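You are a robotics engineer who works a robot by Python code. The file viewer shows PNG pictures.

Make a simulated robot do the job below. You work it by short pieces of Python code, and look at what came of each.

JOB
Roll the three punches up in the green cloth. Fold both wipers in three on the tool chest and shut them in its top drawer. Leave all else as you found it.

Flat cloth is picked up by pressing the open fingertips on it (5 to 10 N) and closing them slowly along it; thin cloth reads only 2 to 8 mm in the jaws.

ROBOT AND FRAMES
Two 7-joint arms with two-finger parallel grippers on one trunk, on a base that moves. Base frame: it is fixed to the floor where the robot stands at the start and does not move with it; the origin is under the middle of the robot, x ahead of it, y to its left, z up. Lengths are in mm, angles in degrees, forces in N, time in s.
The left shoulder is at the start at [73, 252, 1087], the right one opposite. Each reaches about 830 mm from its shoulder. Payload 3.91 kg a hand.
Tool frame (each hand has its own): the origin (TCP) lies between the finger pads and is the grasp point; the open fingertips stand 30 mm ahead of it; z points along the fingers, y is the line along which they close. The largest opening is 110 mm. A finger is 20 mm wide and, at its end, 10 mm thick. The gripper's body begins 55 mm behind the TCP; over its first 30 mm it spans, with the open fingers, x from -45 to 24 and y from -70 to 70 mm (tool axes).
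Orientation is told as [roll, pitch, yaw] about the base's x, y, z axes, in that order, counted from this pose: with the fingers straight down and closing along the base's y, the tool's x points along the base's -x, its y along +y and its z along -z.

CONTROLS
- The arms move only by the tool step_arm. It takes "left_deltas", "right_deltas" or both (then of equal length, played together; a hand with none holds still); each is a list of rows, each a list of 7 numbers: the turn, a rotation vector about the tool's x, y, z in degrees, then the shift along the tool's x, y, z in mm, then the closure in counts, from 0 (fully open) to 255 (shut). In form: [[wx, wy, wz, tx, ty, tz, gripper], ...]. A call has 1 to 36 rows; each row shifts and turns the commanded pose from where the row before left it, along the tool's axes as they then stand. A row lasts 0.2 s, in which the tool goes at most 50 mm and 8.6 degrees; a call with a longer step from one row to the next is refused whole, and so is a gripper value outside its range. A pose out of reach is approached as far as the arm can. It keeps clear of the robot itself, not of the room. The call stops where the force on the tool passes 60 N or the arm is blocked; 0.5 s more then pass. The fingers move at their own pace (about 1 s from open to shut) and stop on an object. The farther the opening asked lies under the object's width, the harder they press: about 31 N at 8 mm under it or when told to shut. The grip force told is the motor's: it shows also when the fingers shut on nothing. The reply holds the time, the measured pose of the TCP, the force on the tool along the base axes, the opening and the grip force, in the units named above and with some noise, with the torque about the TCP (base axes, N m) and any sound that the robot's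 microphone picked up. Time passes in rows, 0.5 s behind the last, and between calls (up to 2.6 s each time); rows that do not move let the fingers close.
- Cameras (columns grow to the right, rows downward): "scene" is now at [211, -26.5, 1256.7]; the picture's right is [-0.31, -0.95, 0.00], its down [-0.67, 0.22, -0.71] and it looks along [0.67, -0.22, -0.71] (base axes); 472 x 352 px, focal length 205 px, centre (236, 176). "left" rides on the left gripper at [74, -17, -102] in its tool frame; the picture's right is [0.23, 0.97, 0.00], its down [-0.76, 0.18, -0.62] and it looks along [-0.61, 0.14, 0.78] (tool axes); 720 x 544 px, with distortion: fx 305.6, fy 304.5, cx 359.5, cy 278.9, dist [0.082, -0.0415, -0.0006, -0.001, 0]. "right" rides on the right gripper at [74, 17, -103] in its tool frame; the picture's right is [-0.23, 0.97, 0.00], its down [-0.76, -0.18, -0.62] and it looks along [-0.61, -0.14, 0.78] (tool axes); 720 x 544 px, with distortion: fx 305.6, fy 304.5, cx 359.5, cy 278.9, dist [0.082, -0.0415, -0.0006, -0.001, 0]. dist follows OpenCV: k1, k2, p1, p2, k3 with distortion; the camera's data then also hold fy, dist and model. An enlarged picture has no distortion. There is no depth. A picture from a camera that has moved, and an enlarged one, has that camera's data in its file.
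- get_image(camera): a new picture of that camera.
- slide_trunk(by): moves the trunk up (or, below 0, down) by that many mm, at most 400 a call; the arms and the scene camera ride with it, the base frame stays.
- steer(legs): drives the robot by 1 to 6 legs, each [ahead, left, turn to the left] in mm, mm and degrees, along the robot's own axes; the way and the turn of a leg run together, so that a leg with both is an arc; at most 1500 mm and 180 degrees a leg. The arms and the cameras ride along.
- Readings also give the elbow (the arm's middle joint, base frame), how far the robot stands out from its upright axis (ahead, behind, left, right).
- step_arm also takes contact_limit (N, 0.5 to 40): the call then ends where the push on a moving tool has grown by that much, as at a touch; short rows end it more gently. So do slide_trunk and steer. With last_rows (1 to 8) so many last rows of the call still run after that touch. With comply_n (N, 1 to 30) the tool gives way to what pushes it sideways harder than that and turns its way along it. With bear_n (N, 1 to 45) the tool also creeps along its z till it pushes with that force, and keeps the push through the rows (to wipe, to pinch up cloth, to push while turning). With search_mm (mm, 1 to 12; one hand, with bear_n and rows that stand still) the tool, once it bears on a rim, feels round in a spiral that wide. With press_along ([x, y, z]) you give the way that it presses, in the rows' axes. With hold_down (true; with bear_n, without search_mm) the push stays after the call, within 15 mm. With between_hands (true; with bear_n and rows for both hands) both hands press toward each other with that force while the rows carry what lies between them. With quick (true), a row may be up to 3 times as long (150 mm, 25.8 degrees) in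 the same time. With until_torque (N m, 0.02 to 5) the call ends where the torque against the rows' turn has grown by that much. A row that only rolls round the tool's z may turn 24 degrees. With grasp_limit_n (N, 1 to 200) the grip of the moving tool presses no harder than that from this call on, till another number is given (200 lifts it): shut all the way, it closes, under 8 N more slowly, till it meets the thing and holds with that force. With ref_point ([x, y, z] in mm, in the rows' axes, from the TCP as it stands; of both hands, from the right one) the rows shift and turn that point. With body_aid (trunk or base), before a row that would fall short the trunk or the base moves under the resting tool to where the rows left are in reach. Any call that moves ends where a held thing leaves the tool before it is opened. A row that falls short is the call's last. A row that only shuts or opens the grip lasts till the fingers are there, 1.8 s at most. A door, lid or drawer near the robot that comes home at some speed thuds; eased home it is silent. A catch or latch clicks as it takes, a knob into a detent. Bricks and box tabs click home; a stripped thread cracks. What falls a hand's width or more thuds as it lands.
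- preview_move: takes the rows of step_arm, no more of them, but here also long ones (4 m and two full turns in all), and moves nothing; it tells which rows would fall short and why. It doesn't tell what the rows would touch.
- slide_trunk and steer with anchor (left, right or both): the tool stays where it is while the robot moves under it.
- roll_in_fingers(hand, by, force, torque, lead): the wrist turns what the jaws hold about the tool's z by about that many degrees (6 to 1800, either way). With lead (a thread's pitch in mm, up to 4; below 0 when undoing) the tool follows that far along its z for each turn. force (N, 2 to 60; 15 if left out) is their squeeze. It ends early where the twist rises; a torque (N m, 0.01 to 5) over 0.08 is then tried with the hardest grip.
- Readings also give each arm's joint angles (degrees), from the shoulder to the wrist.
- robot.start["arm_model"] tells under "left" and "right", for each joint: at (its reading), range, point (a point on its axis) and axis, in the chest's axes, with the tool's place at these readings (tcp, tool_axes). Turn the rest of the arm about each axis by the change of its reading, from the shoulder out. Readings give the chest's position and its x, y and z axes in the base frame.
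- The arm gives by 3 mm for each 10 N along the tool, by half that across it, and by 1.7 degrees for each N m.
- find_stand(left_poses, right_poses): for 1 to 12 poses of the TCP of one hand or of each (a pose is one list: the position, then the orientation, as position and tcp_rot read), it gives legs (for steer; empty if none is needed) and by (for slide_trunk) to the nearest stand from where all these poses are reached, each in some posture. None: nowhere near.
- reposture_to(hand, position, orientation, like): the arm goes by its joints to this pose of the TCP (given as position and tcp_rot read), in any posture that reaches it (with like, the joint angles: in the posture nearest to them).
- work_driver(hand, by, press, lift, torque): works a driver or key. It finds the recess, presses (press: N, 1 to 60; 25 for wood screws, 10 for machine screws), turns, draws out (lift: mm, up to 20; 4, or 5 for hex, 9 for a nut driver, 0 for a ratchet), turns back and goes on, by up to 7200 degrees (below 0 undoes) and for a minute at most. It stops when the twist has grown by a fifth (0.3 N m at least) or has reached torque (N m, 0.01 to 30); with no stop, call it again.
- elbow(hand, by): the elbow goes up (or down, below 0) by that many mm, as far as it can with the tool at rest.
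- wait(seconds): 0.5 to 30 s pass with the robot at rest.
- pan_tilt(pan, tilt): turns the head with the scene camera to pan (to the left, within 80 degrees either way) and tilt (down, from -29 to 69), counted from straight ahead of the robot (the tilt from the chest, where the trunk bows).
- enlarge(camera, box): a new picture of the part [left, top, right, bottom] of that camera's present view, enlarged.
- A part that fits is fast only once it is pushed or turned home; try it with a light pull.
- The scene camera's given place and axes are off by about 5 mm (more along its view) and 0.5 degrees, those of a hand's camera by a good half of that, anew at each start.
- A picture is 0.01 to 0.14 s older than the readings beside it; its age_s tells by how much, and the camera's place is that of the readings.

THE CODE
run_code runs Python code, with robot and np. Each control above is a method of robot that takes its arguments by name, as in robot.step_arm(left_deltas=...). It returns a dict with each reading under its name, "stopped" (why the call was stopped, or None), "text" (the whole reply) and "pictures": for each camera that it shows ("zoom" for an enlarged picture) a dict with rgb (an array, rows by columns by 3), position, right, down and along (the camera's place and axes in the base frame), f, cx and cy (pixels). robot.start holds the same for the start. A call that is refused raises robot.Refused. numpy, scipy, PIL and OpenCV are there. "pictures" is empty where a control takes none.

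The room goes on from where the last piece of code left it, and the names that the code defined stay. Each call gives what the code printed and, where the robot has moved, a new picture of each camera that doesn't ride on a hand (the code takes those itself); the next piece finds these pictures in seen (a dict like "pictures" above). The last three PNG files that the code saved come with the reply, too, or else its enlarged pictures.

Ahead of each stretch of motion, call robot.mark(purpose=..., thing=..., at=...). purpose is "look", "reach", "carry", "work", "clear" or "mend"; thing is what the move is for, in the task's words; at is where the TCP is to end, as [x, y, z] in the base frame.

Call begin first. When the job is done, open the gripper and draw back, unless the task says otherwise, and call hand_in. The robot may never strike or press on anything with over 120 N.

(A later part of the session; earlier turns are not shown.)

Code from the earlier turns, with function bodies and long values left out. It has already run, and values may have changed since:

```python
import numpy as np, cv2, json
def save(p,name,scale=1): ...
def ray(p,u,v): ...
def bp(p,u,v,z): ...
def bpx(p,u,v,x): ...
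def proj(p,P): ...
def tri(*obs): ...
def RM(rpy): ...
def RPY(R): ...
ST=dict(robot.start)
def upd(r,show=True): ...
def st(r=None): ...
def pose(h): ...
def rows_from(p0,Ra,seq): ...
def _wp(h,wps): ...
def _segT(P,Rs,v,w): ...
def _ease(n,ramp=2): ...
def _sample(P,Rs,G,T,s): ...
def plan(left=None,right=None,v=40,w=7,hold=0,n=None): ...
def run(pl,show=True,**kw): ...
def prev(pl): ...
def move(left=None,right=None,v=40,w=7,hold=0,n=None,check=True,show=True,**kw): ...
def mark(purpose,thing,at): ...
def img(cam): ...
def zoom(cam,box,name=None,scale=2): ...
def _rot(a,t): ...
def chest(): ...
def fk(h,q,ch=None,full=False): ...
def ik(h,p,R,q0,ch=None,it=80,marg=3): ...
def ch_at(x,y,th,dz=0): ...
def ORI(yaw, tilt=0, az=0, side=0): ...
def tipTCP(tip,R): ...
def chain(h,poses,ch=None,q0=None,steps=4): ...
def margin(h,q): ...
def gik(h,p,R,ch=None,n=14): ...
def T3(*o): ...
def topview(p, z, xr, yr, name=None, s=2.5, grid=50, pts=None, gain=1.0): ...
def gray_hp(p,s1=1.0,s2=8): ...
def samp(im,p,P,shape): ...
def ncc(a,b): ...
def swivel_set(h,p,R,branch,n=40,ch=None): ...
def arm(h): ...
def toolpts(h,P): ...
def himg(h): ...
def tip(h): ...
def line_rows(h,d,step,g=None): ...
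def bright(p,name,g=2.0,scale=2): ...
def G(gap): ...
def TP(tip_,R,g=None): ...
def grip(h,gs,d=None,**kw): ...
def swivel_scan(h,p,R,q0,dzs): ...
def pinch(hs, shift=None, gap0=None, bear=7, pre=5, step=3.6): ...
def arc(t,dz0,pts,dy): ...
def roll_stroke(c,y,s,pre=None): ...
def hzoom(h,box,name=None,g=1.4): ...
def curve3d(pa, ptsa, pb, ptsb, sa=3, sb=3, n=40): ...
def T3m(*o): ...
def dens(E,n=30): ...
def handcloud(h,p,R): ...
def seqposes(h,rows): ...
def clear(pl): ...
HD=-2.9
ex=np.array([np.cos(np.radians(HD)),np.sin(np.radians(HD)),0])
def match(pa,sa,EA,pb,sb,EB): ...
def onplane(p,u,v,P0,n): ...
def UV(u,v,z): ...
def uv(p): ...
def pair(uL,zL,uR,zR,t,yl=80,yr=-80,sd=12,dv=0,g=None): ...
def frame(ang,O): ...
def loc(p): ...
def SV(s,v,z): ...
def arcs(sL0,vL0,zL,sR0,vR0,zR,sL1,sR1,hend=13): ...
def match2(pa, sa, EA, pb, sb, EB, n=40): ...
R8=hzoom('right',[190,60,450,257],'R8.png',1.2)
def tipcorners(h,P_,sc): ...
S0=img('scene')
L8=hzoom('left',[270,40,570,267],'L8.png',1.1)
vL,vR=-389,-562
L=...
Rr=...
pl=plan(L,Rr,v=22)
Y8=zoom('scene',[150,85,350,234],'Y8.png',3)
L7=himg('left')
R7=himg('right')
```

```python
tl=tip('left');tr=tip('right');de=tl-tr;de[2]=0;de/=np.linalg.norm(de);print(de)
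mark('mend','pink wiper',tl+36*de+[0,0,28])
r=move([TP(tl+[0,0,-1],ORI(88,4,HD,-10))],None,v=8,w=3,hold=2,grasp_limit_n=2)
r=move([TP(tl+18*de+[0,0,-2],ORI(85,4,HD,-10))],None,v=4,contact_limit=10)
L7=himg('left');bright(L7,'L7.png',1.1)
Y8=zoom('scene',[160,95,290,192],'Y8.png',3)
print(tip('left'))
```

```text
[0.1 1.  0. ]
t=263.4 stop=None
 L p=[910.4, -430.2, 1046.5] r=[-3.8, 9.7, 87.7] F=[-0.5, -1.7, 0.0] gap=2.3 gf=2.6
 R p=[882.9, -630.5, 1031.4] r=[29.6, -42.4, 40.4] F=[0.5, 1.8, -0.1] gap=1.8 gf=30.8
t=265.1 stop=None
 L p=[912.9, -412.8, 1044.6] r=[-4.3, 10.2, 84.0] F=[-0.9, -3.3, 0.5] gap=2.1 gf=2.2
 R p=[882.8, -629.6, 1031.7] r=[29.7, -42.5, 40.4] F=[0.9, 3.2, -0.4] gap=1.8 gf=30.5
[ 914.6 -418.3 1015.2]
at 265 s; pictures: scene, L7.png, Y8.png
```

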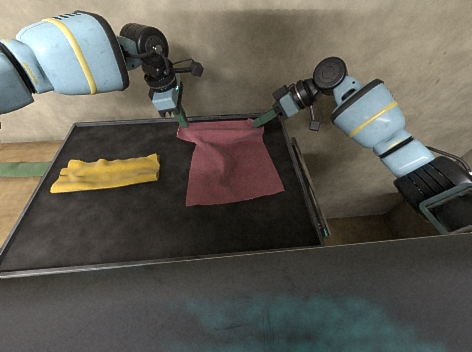

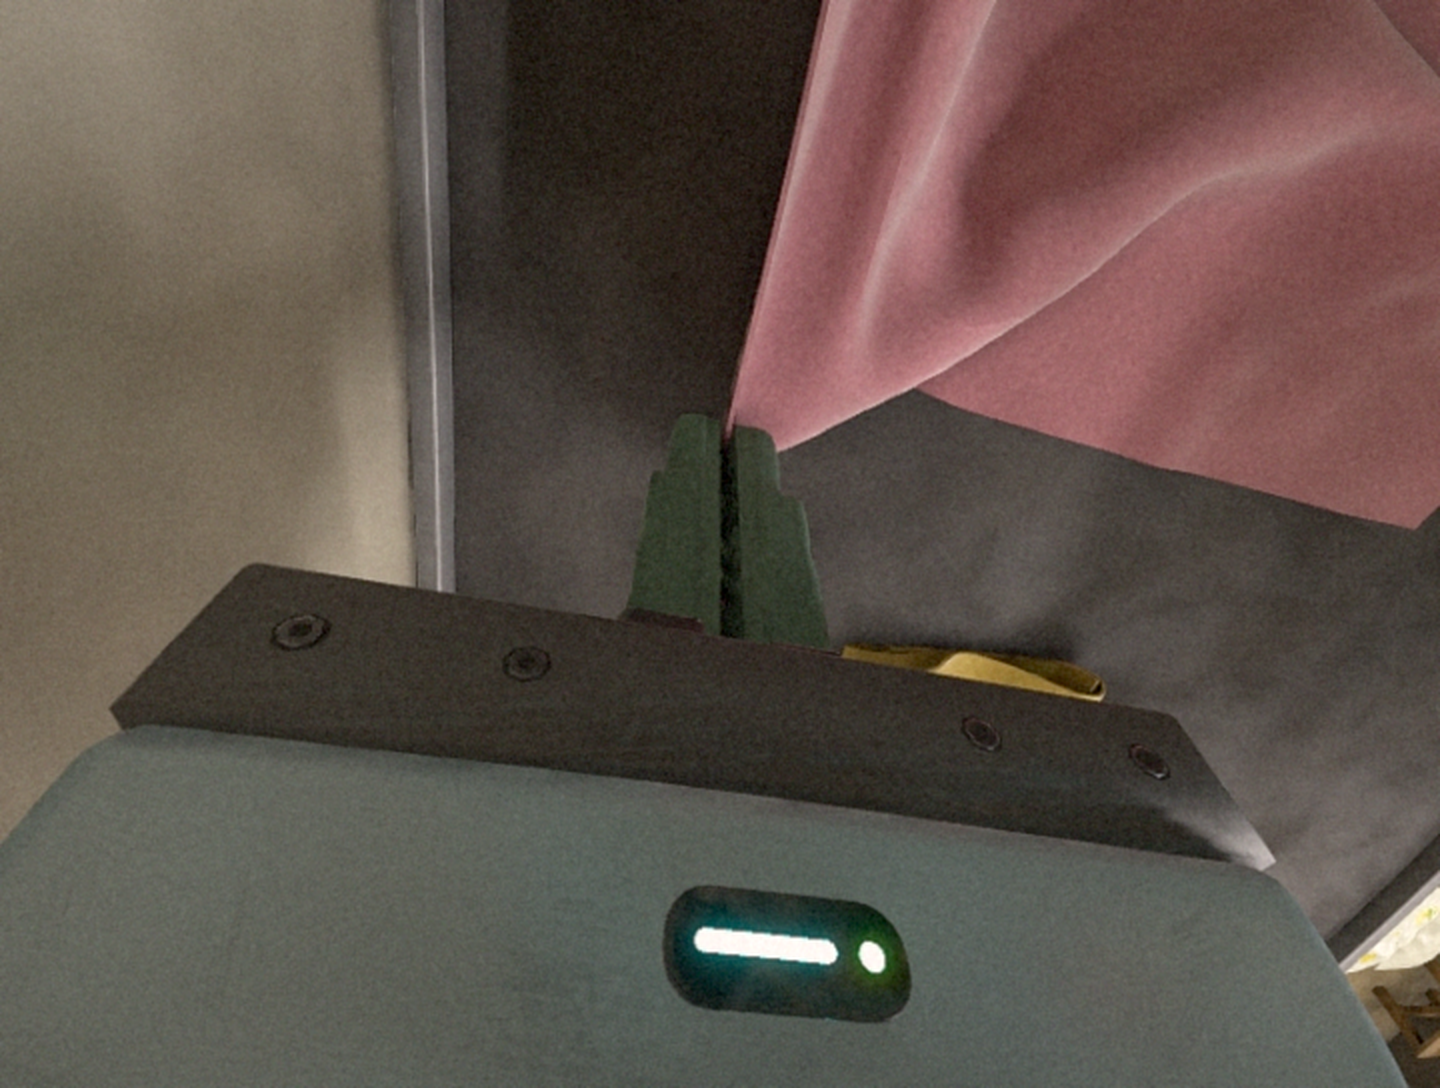

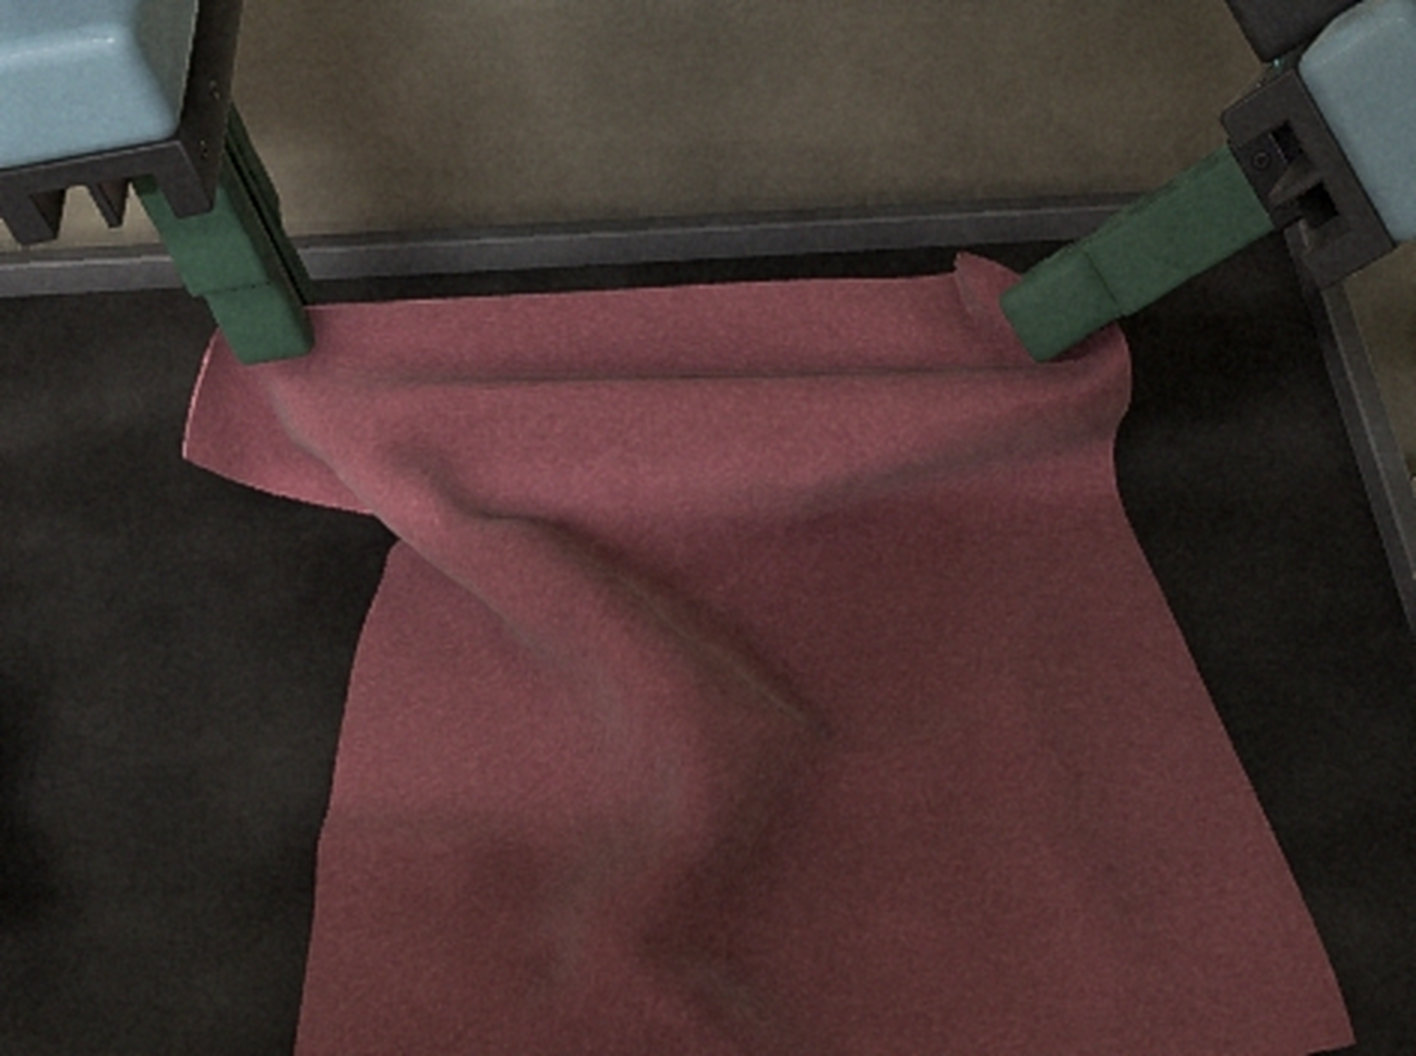

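```python
tl=tip('left')
r=move([TP(tl+22*de+[0,0,-1],ORI(85,4,HD,-10))],None,v=4,contact_limit=10)
L7=himg('left');bright(L7,'L7.png',1.1)
Y8=zoom('scene',[150,95,300,207],'Y8.png',3)
print(tip('left'))
```

```text
t=267.1 stop=None
 L p=[915.6, -391.3, 1044.8] r=[-4.8, 9.8, 84.3] F=[-0.8, -3.5, 0.1] gap=2.1 gf=2.0
 R p=[882.9, -629.6, 1031.8] r=[29.7, -42.5, 40.3] F=[0.9, 3.5, -0.4] gap=1.8 gf=30.9
[ 917.6 -396.6 1015.3]
at 267 s; pictures: scene, L7.png, Y8.png
```

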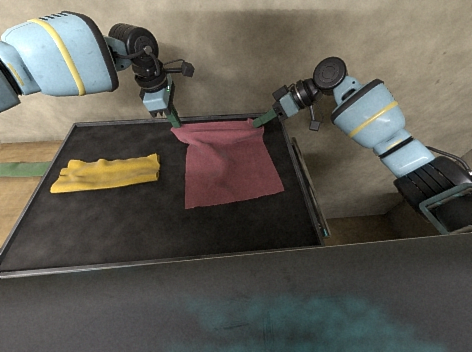

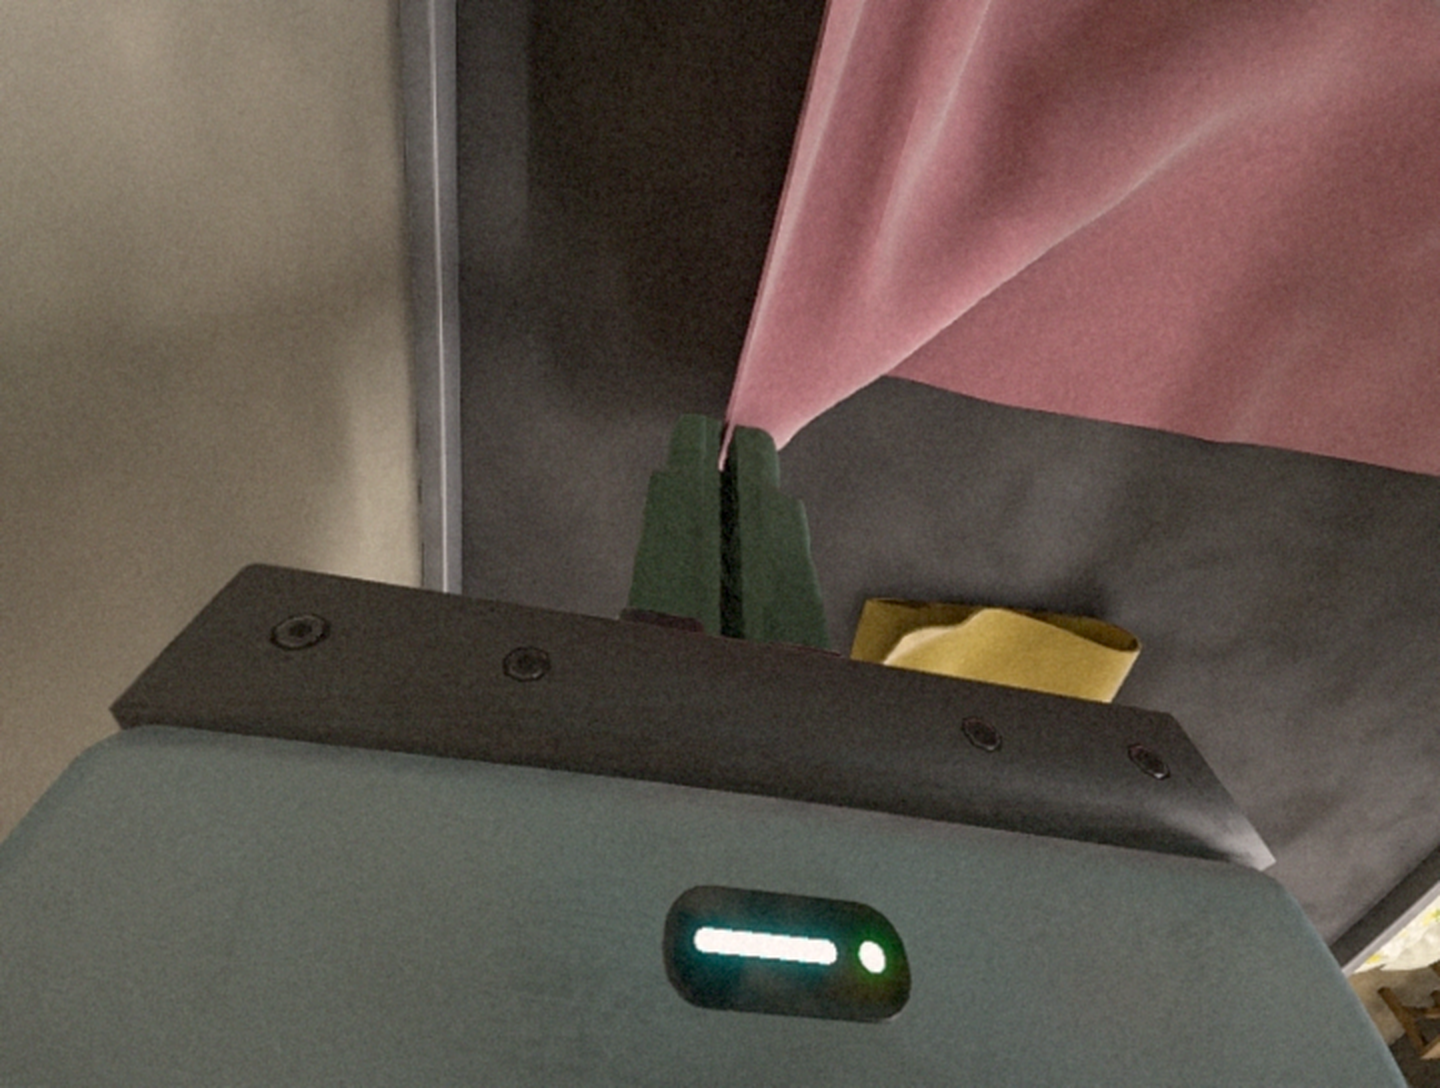

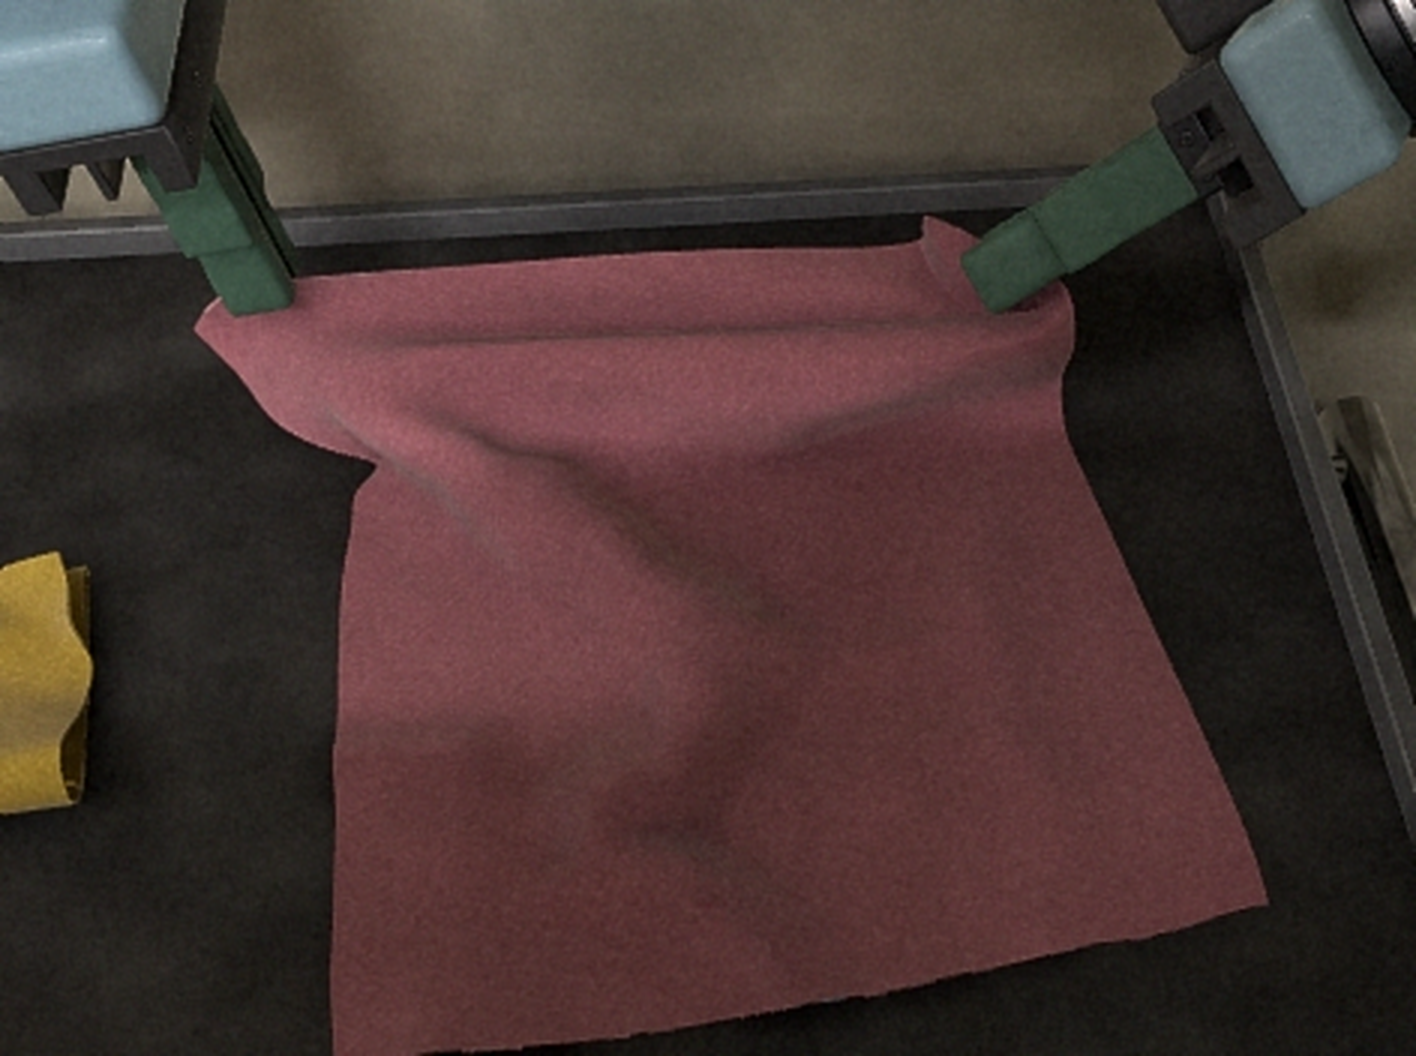

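```python
tl=tip('left')
mark('mend','pink wiper',UV(690,-368,1295))
move([TP(tl-1.5*de,ORI(85,4,HD,-10))],None,v=4,hold=3,grasp_limit_n=200)
vL,vR=-369,-579
L=[TP(UV(880,-358,1070),ORI(86,8,HD,-8)),TP(UV(790,-366,1165),ORI(87,14,HD,-6)),TP(UV(685,vL,1274),ORI(87,20,HD,-5))]
Rr=[TP(UV(866,-568,1060),ORI(62,52,82)),TP(UV(785,-575,1148),ORI(75,55,84)),TP(UV(685,vR,1252),ORI(86,58,84))]
pl=plan(L,Rr,v=28);clear(pl)
if ST['left_grip_force']>15 if 'left_grip_force' in ST else True:
    move(L,Rr,v=28)
Y8=zoom('scene',[110,50,350,229],'Y8.png',3)
L7=himg('left');bright(L7,'L7.png',1.1)
print(tip('left'),tip('right'))
```

```text
t=268.2 stop=None
 L p=[916.1, -392.9, 1044.1] r=[-4.3, 9.6, 84.3] F=[-0.7, -2.7, 0.3] gap=1.8 gf=30.5
 R p=[882.8, -629.7, 1031.7] r=[29.7, -42.5, 40.4] F=[0.8, 2.8, -0.4] gap=1.8 gf=31.0
clear [155, 156, 158, 159, 160, 162, 163, 165, 167, 168, 170, 171, 173, 175, 177, 177]
span [211, 211, 211, 211, 210, 210, 210, 210, 210, 210, 210, 210, 210, 210, 211, 211]
t=271.8 stop=None
 L p=[655.2, -398.0, 1301.9] r=[-20.1, 4.6, 85.2] F=[-0.1, -2.0, -0.9] gap=1.8 gf=30.8
 R p=[651.5, -636.5, 1268.4] r=[-3.2, -57.8, 87.3] F=[0.5, 2.7, -0.3] gap=1.8 gf=31.1
[ 665.3 -401.1 1273.8] [ 654.4 -611.3 1252.4]
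at 273 s; pictures: scene, Y8.png, L7.png
```

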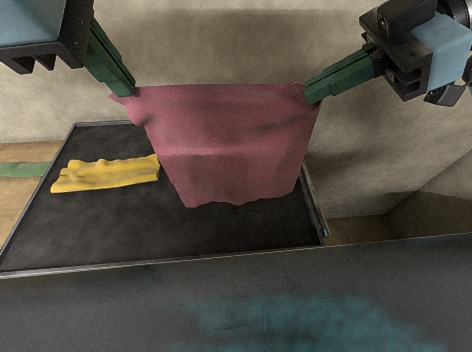

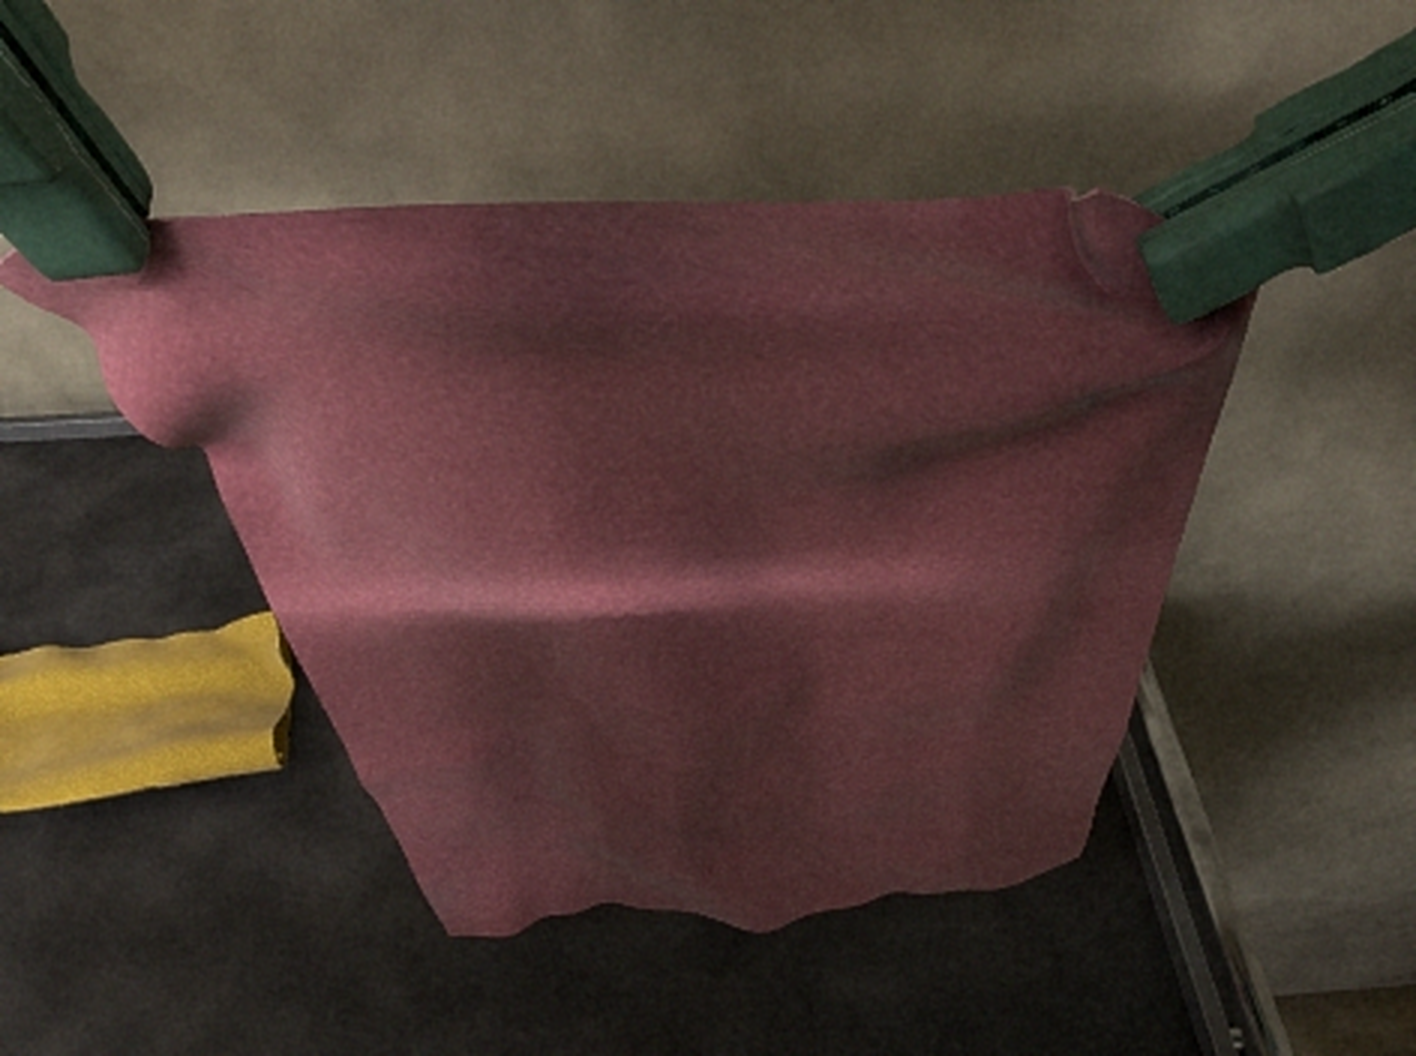

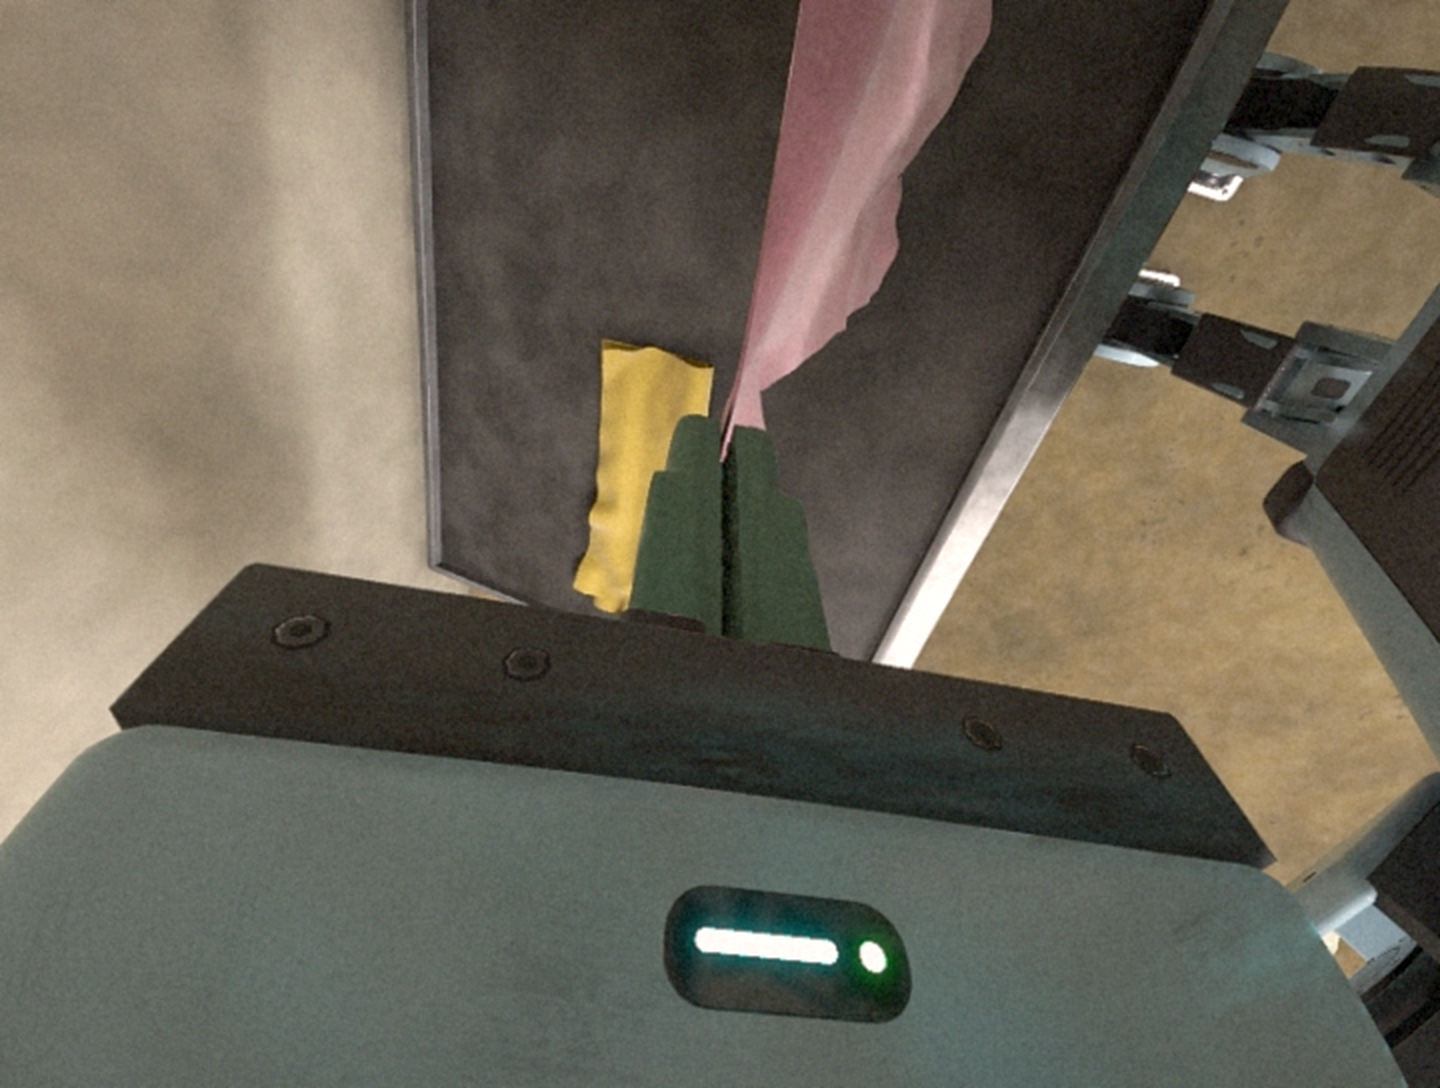

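```python
print('BL',T3m((L7,2,846,327),(Y8,3,450,937)))
for q in[(450,937),(760,933),(1082,856)]:
    X=onplane(Y8,q[0]/3,q[1]/3,[670,-520,0],ex);print(q,uv(X))
L=[TP(UV(720,vL,1236),ORI(87,18,HD,-5)),TP(UV(812,vL,1139),ORI(87,13,HD,-5)),TP(UV(900,vL,1054),ORI(87,7,HD,-5)),TP(UV(946,vL,1018),ORI(87,2,HD,-5))]
Rr=[TP(UV(720,vR,1214),ORI(83,58,84)),TP(UV(806,vR,1122),ORI(73,56,84)),TP(UV(886,vR,1045),ORI(60,54,82)),TP(UV(925,vR,1014),ORI(52,52,80))]
pl=plan(L,Rr,v=22);clear(pl)
mark('work','pink wiper',L[-1][0])
move(L,Rr,v=22)
Y8=zoom('scene',[150,85,350,234],'Y8.png',3)
topview(Y8,966,(620,980),(-720,-340),'T.png',s=3)
R7=himg('right');bright(R7,'R7.png',1.2)
L7=himg('left');bright(L7,'L7.png',1.1)
print(tip('left'),tip('right'));arm('right')
```

```text
BL (array([ 677.8, -392.7,  946. ]), [10.6, 10.6])
(450, 937) [ 695.5 -369.4  949.2]
(760, 933) [ 695.5 -501.3  932. ]
(1082, 856) [ 695.5 -634.3  979.7]
clear [177, 177, 176, 175, 173, 172, 170, 169, 167, 165, 163, 161, 159, 157, 155, 153, 151, 150, 150]
span [211, 211, 211, 211, 211, 211, 211, 211, 211, 211, 211, 211, 211, 211, 211, 211, 211, 211, 211]
t=277.1 stop=None
 L p=[924.7, -414.9, 1048.1] r=[-2.1, 5.3, 86.5] F=[-0.4, -1.6, 0.3] gap=1.8 gf=31.1
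 R p=[890.8, -647.8, 1032.4] r=[30.8, -44.3, 39.5] F=[0.5, 2.0, -0.2] gap=1.8 gf=30.9
[ 925.6 -417.7 1018.2] [ 894.9 -624.5 1014. ]
right [67.0, 27.8, -40.3, 72.1, 93.0, -76.4, -29.4] elbow [577.1, -887.1, 1085.1] wrist [ 864.6 -795.6 1148.9] chest [314.4, -484.7, 1245.1]
at 277 s; pictures: scene, T.png, R7.png, L7.png
```

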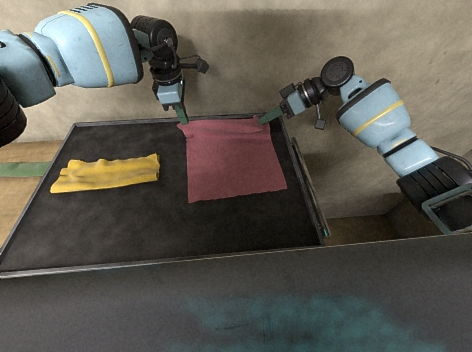

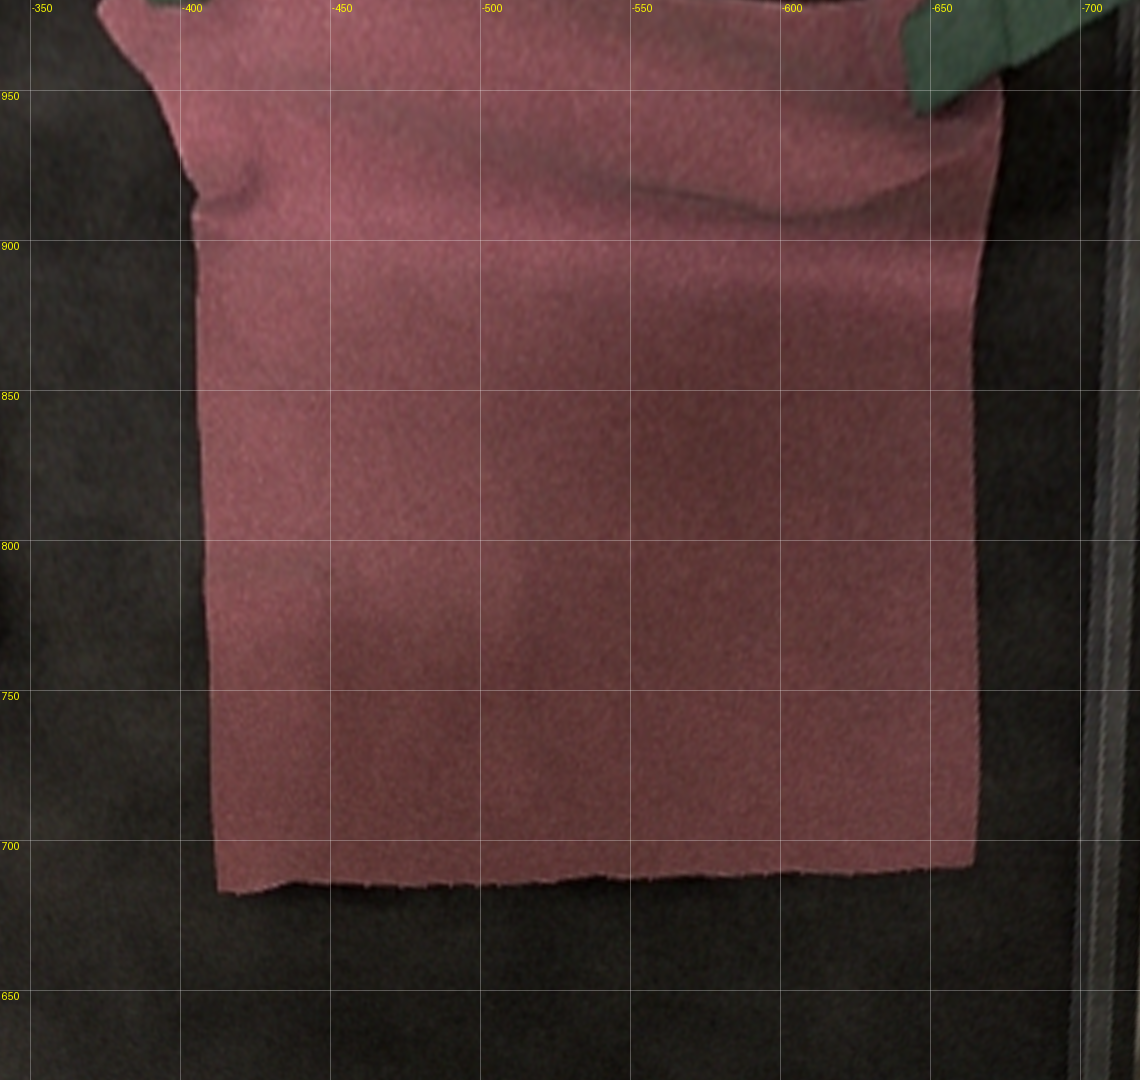

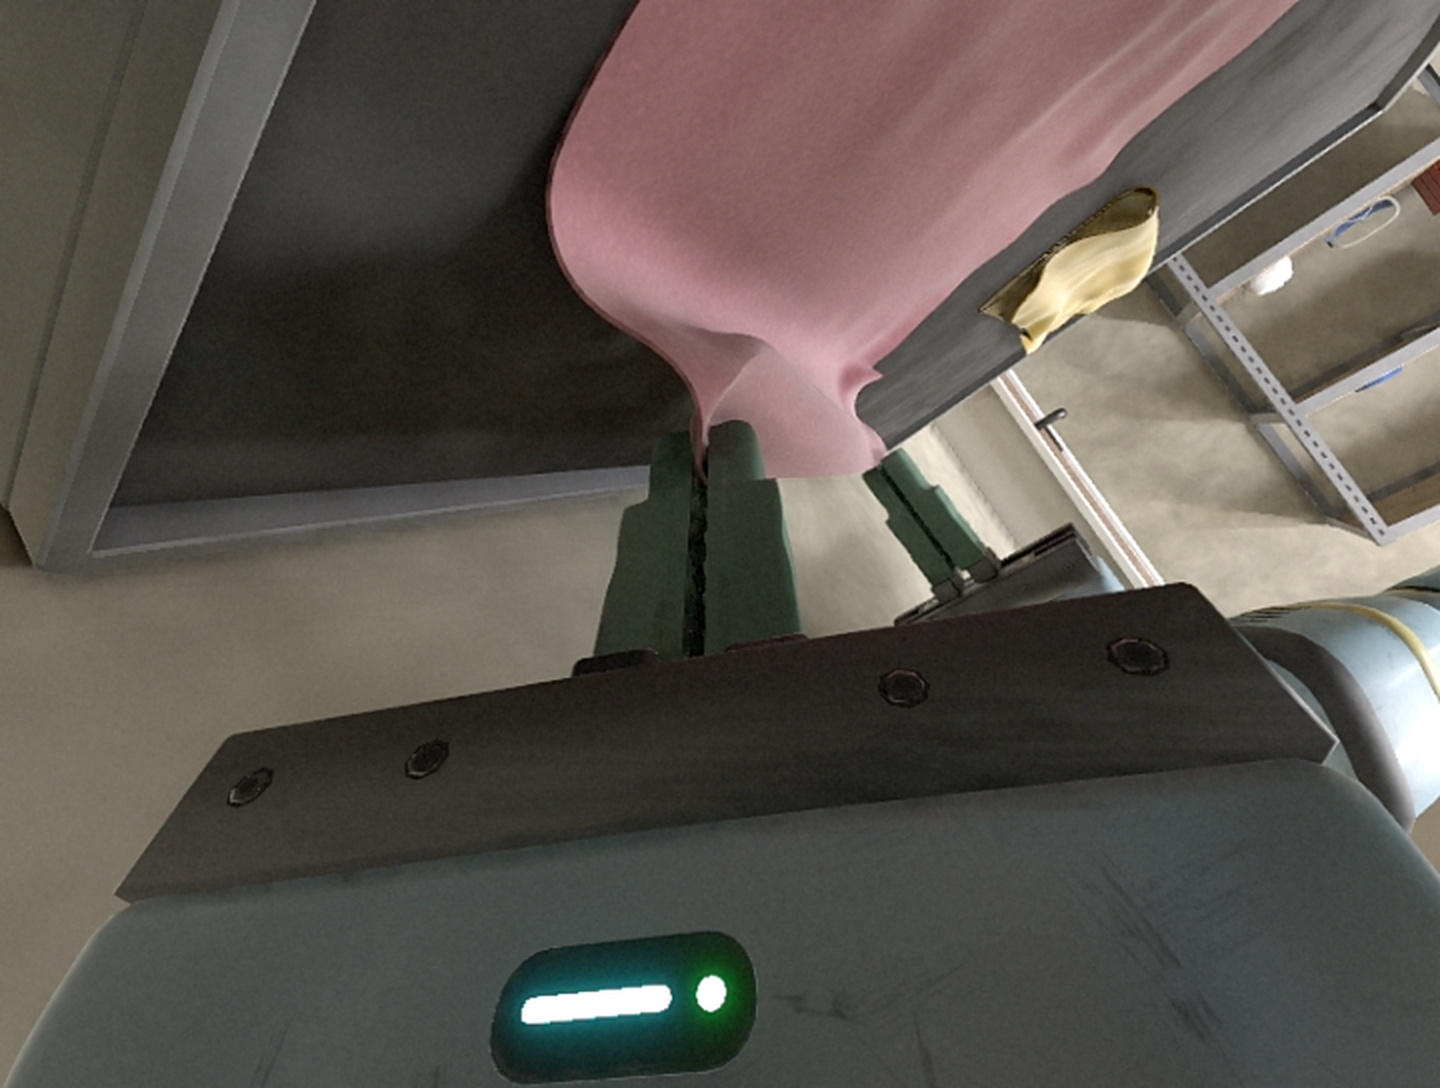

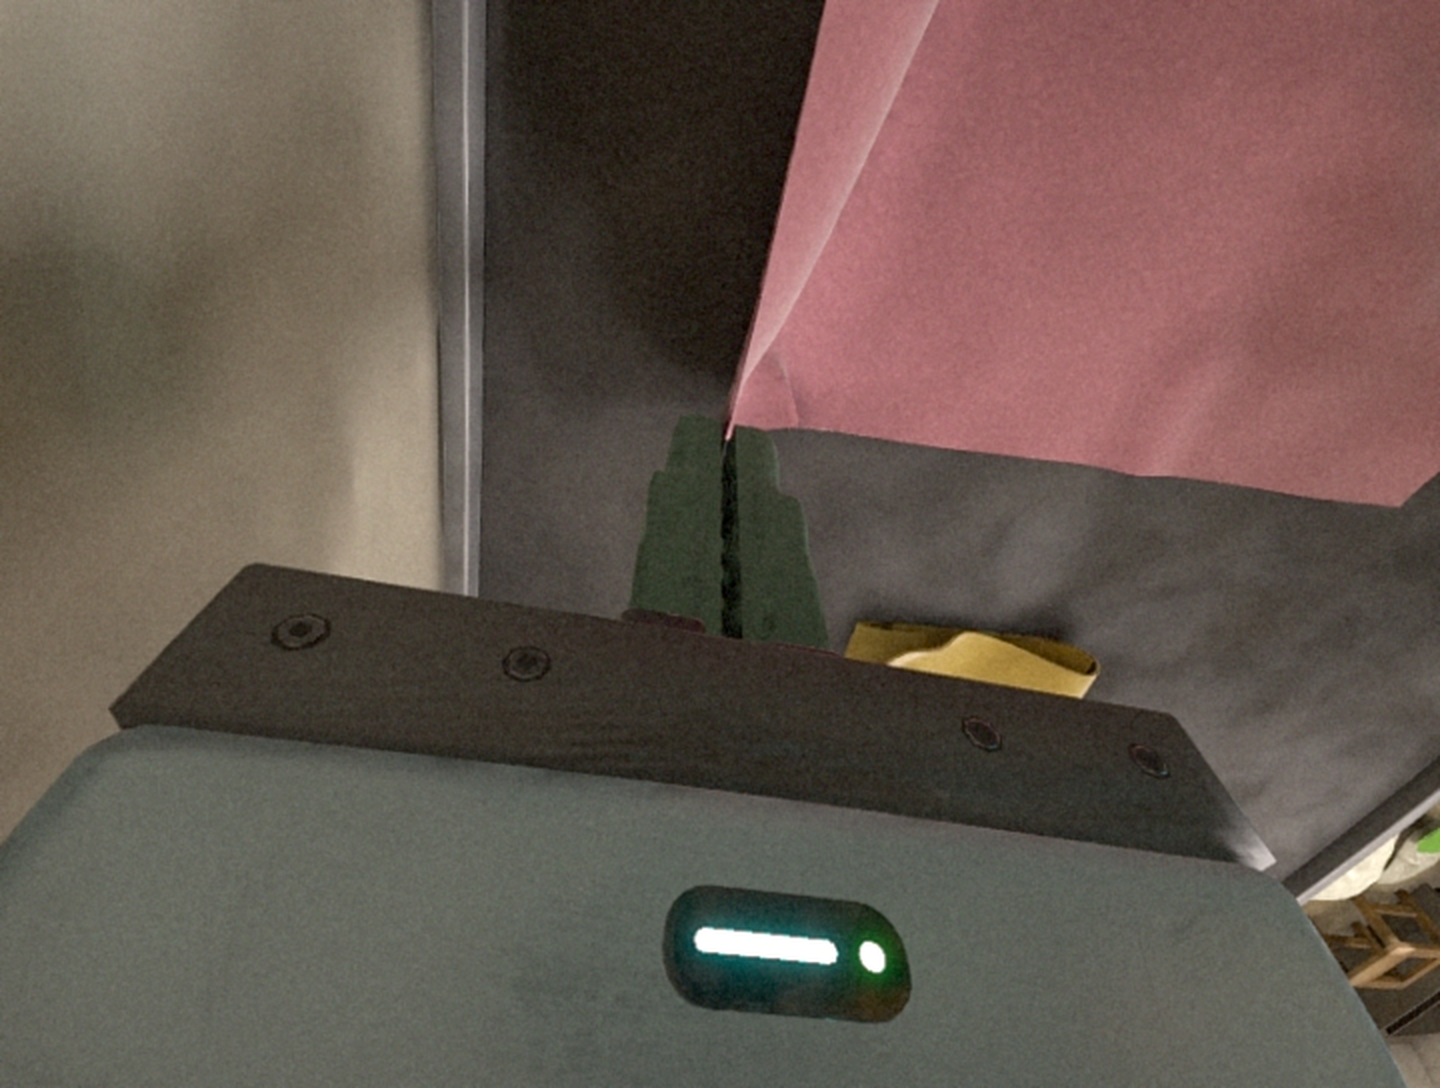

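```python
NL=bp(Y8,0,0,966)
O,e1,e2=frame(1.4,[683,-412,0]);AZ=1.4
print(loc(tip('left')),loc(tip('right')))
L=[TP(SV(222,-15,1027),ORI(89,10,AZ,-5)),TP(SV(190,-19,1027),ORI(90,20,AZ,-5)),TP(SV(150,-23,1010),ORI(91,30,AZ,-4)),TP(SV(115,-25,980),ORI(92,38,AZ,-3))]
Rr=[TP(SV(195,-222,1017),ORI(88,50,86)),TP(SV(178,-227,1012),ORI(122,48,92)),TP(SV(153,-231,997),ORI(155,46,97)),TP(SV(130,-233,976),ORI(184,45,100))]
pl=plan(L,Rr,v=16,w=8);clear(pl);print(prev(pl))
S_=seqposes('right',pl['right_deltas']);print([handcloud('right',*q)[:,2].min().round() for q in S_])
print('side handle',T3m((R7,2,10,520),(R8,2,0,1040)) if False else '')
```

```text
[ 242.4  -11.7 1018.2] [ 206.7 -217.6 1014. ]
clear [150, 153, 157, 160, 161, 160, 155, 149, 143, 138, 133, 130, 127, 126, 126, 128, 130, 131]
span [209, 209, 209, 209, 209, 209, 209, 209, 209, 209, 209, 208, 208, 208, 208, 208, 209, 209]
every row is in reach
[np.float64(1002.0), np.float64(1004.0), np.float64(1006.0), np.float64(1008.0), np.float64(1009.0), np.float64(1008.0), np.float64(1006.0), np.float64(1003.0), np.float64(1001.0), np.float64(998.0), np.float64(995.0), np.float64(990.0), np.float64(986.0), np.float64(981.0), np.float64(976.0), np.float64(971.0), np.float64(967.0), np.float64(965.0)]
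side handle
at 277 s; pictures: scene
```

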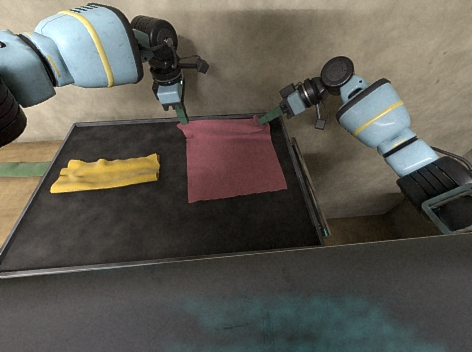

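```python
mark('work','pink wiper',L[-1][0])
move(L,Rr,v=16,w=8)
Y8=zoom('scene',[150,105,330,239],'Y8.png',3)
topview(Y8,968,(660,920),(-700,-370),'T.png',s=4,grid=20,gain=1.3)
R7=himg('right');bright(R7,'R7.png',1.2)
L7=himg('left');bright(L7,'L7.png',1.1)
print(loc(tip('left')),loc(tip('right')));arm('right')
```

```text
t=281.2 stop=None
 L p=[780.9, -433.3, 1003.7] r=[-37.8, 2.7, 90.2] F=[1.0, 1.1, -0.6] gap=1.8 gf=31.0
 R p=[821.7, -663.8, 997.0] r=[-45.0, -4.7, -174.3] F=[-0.1, 0.0, -0.3] gap=1.8 gf=31.4
[115.7 -25.2 980. ] [ 129.2 -234.1  975.9]
right [63.6, 30.5, -41.1, 77.2, 94.4, -90.6, -153.4] elbow [561.1, -899.8, 1072.0] wrist [ 846.  -796.6 1131. ] chest [314.7, -484.6, 1244.7]
at 281 s; pictures: scene, T.png, R7.png, L7.png
```

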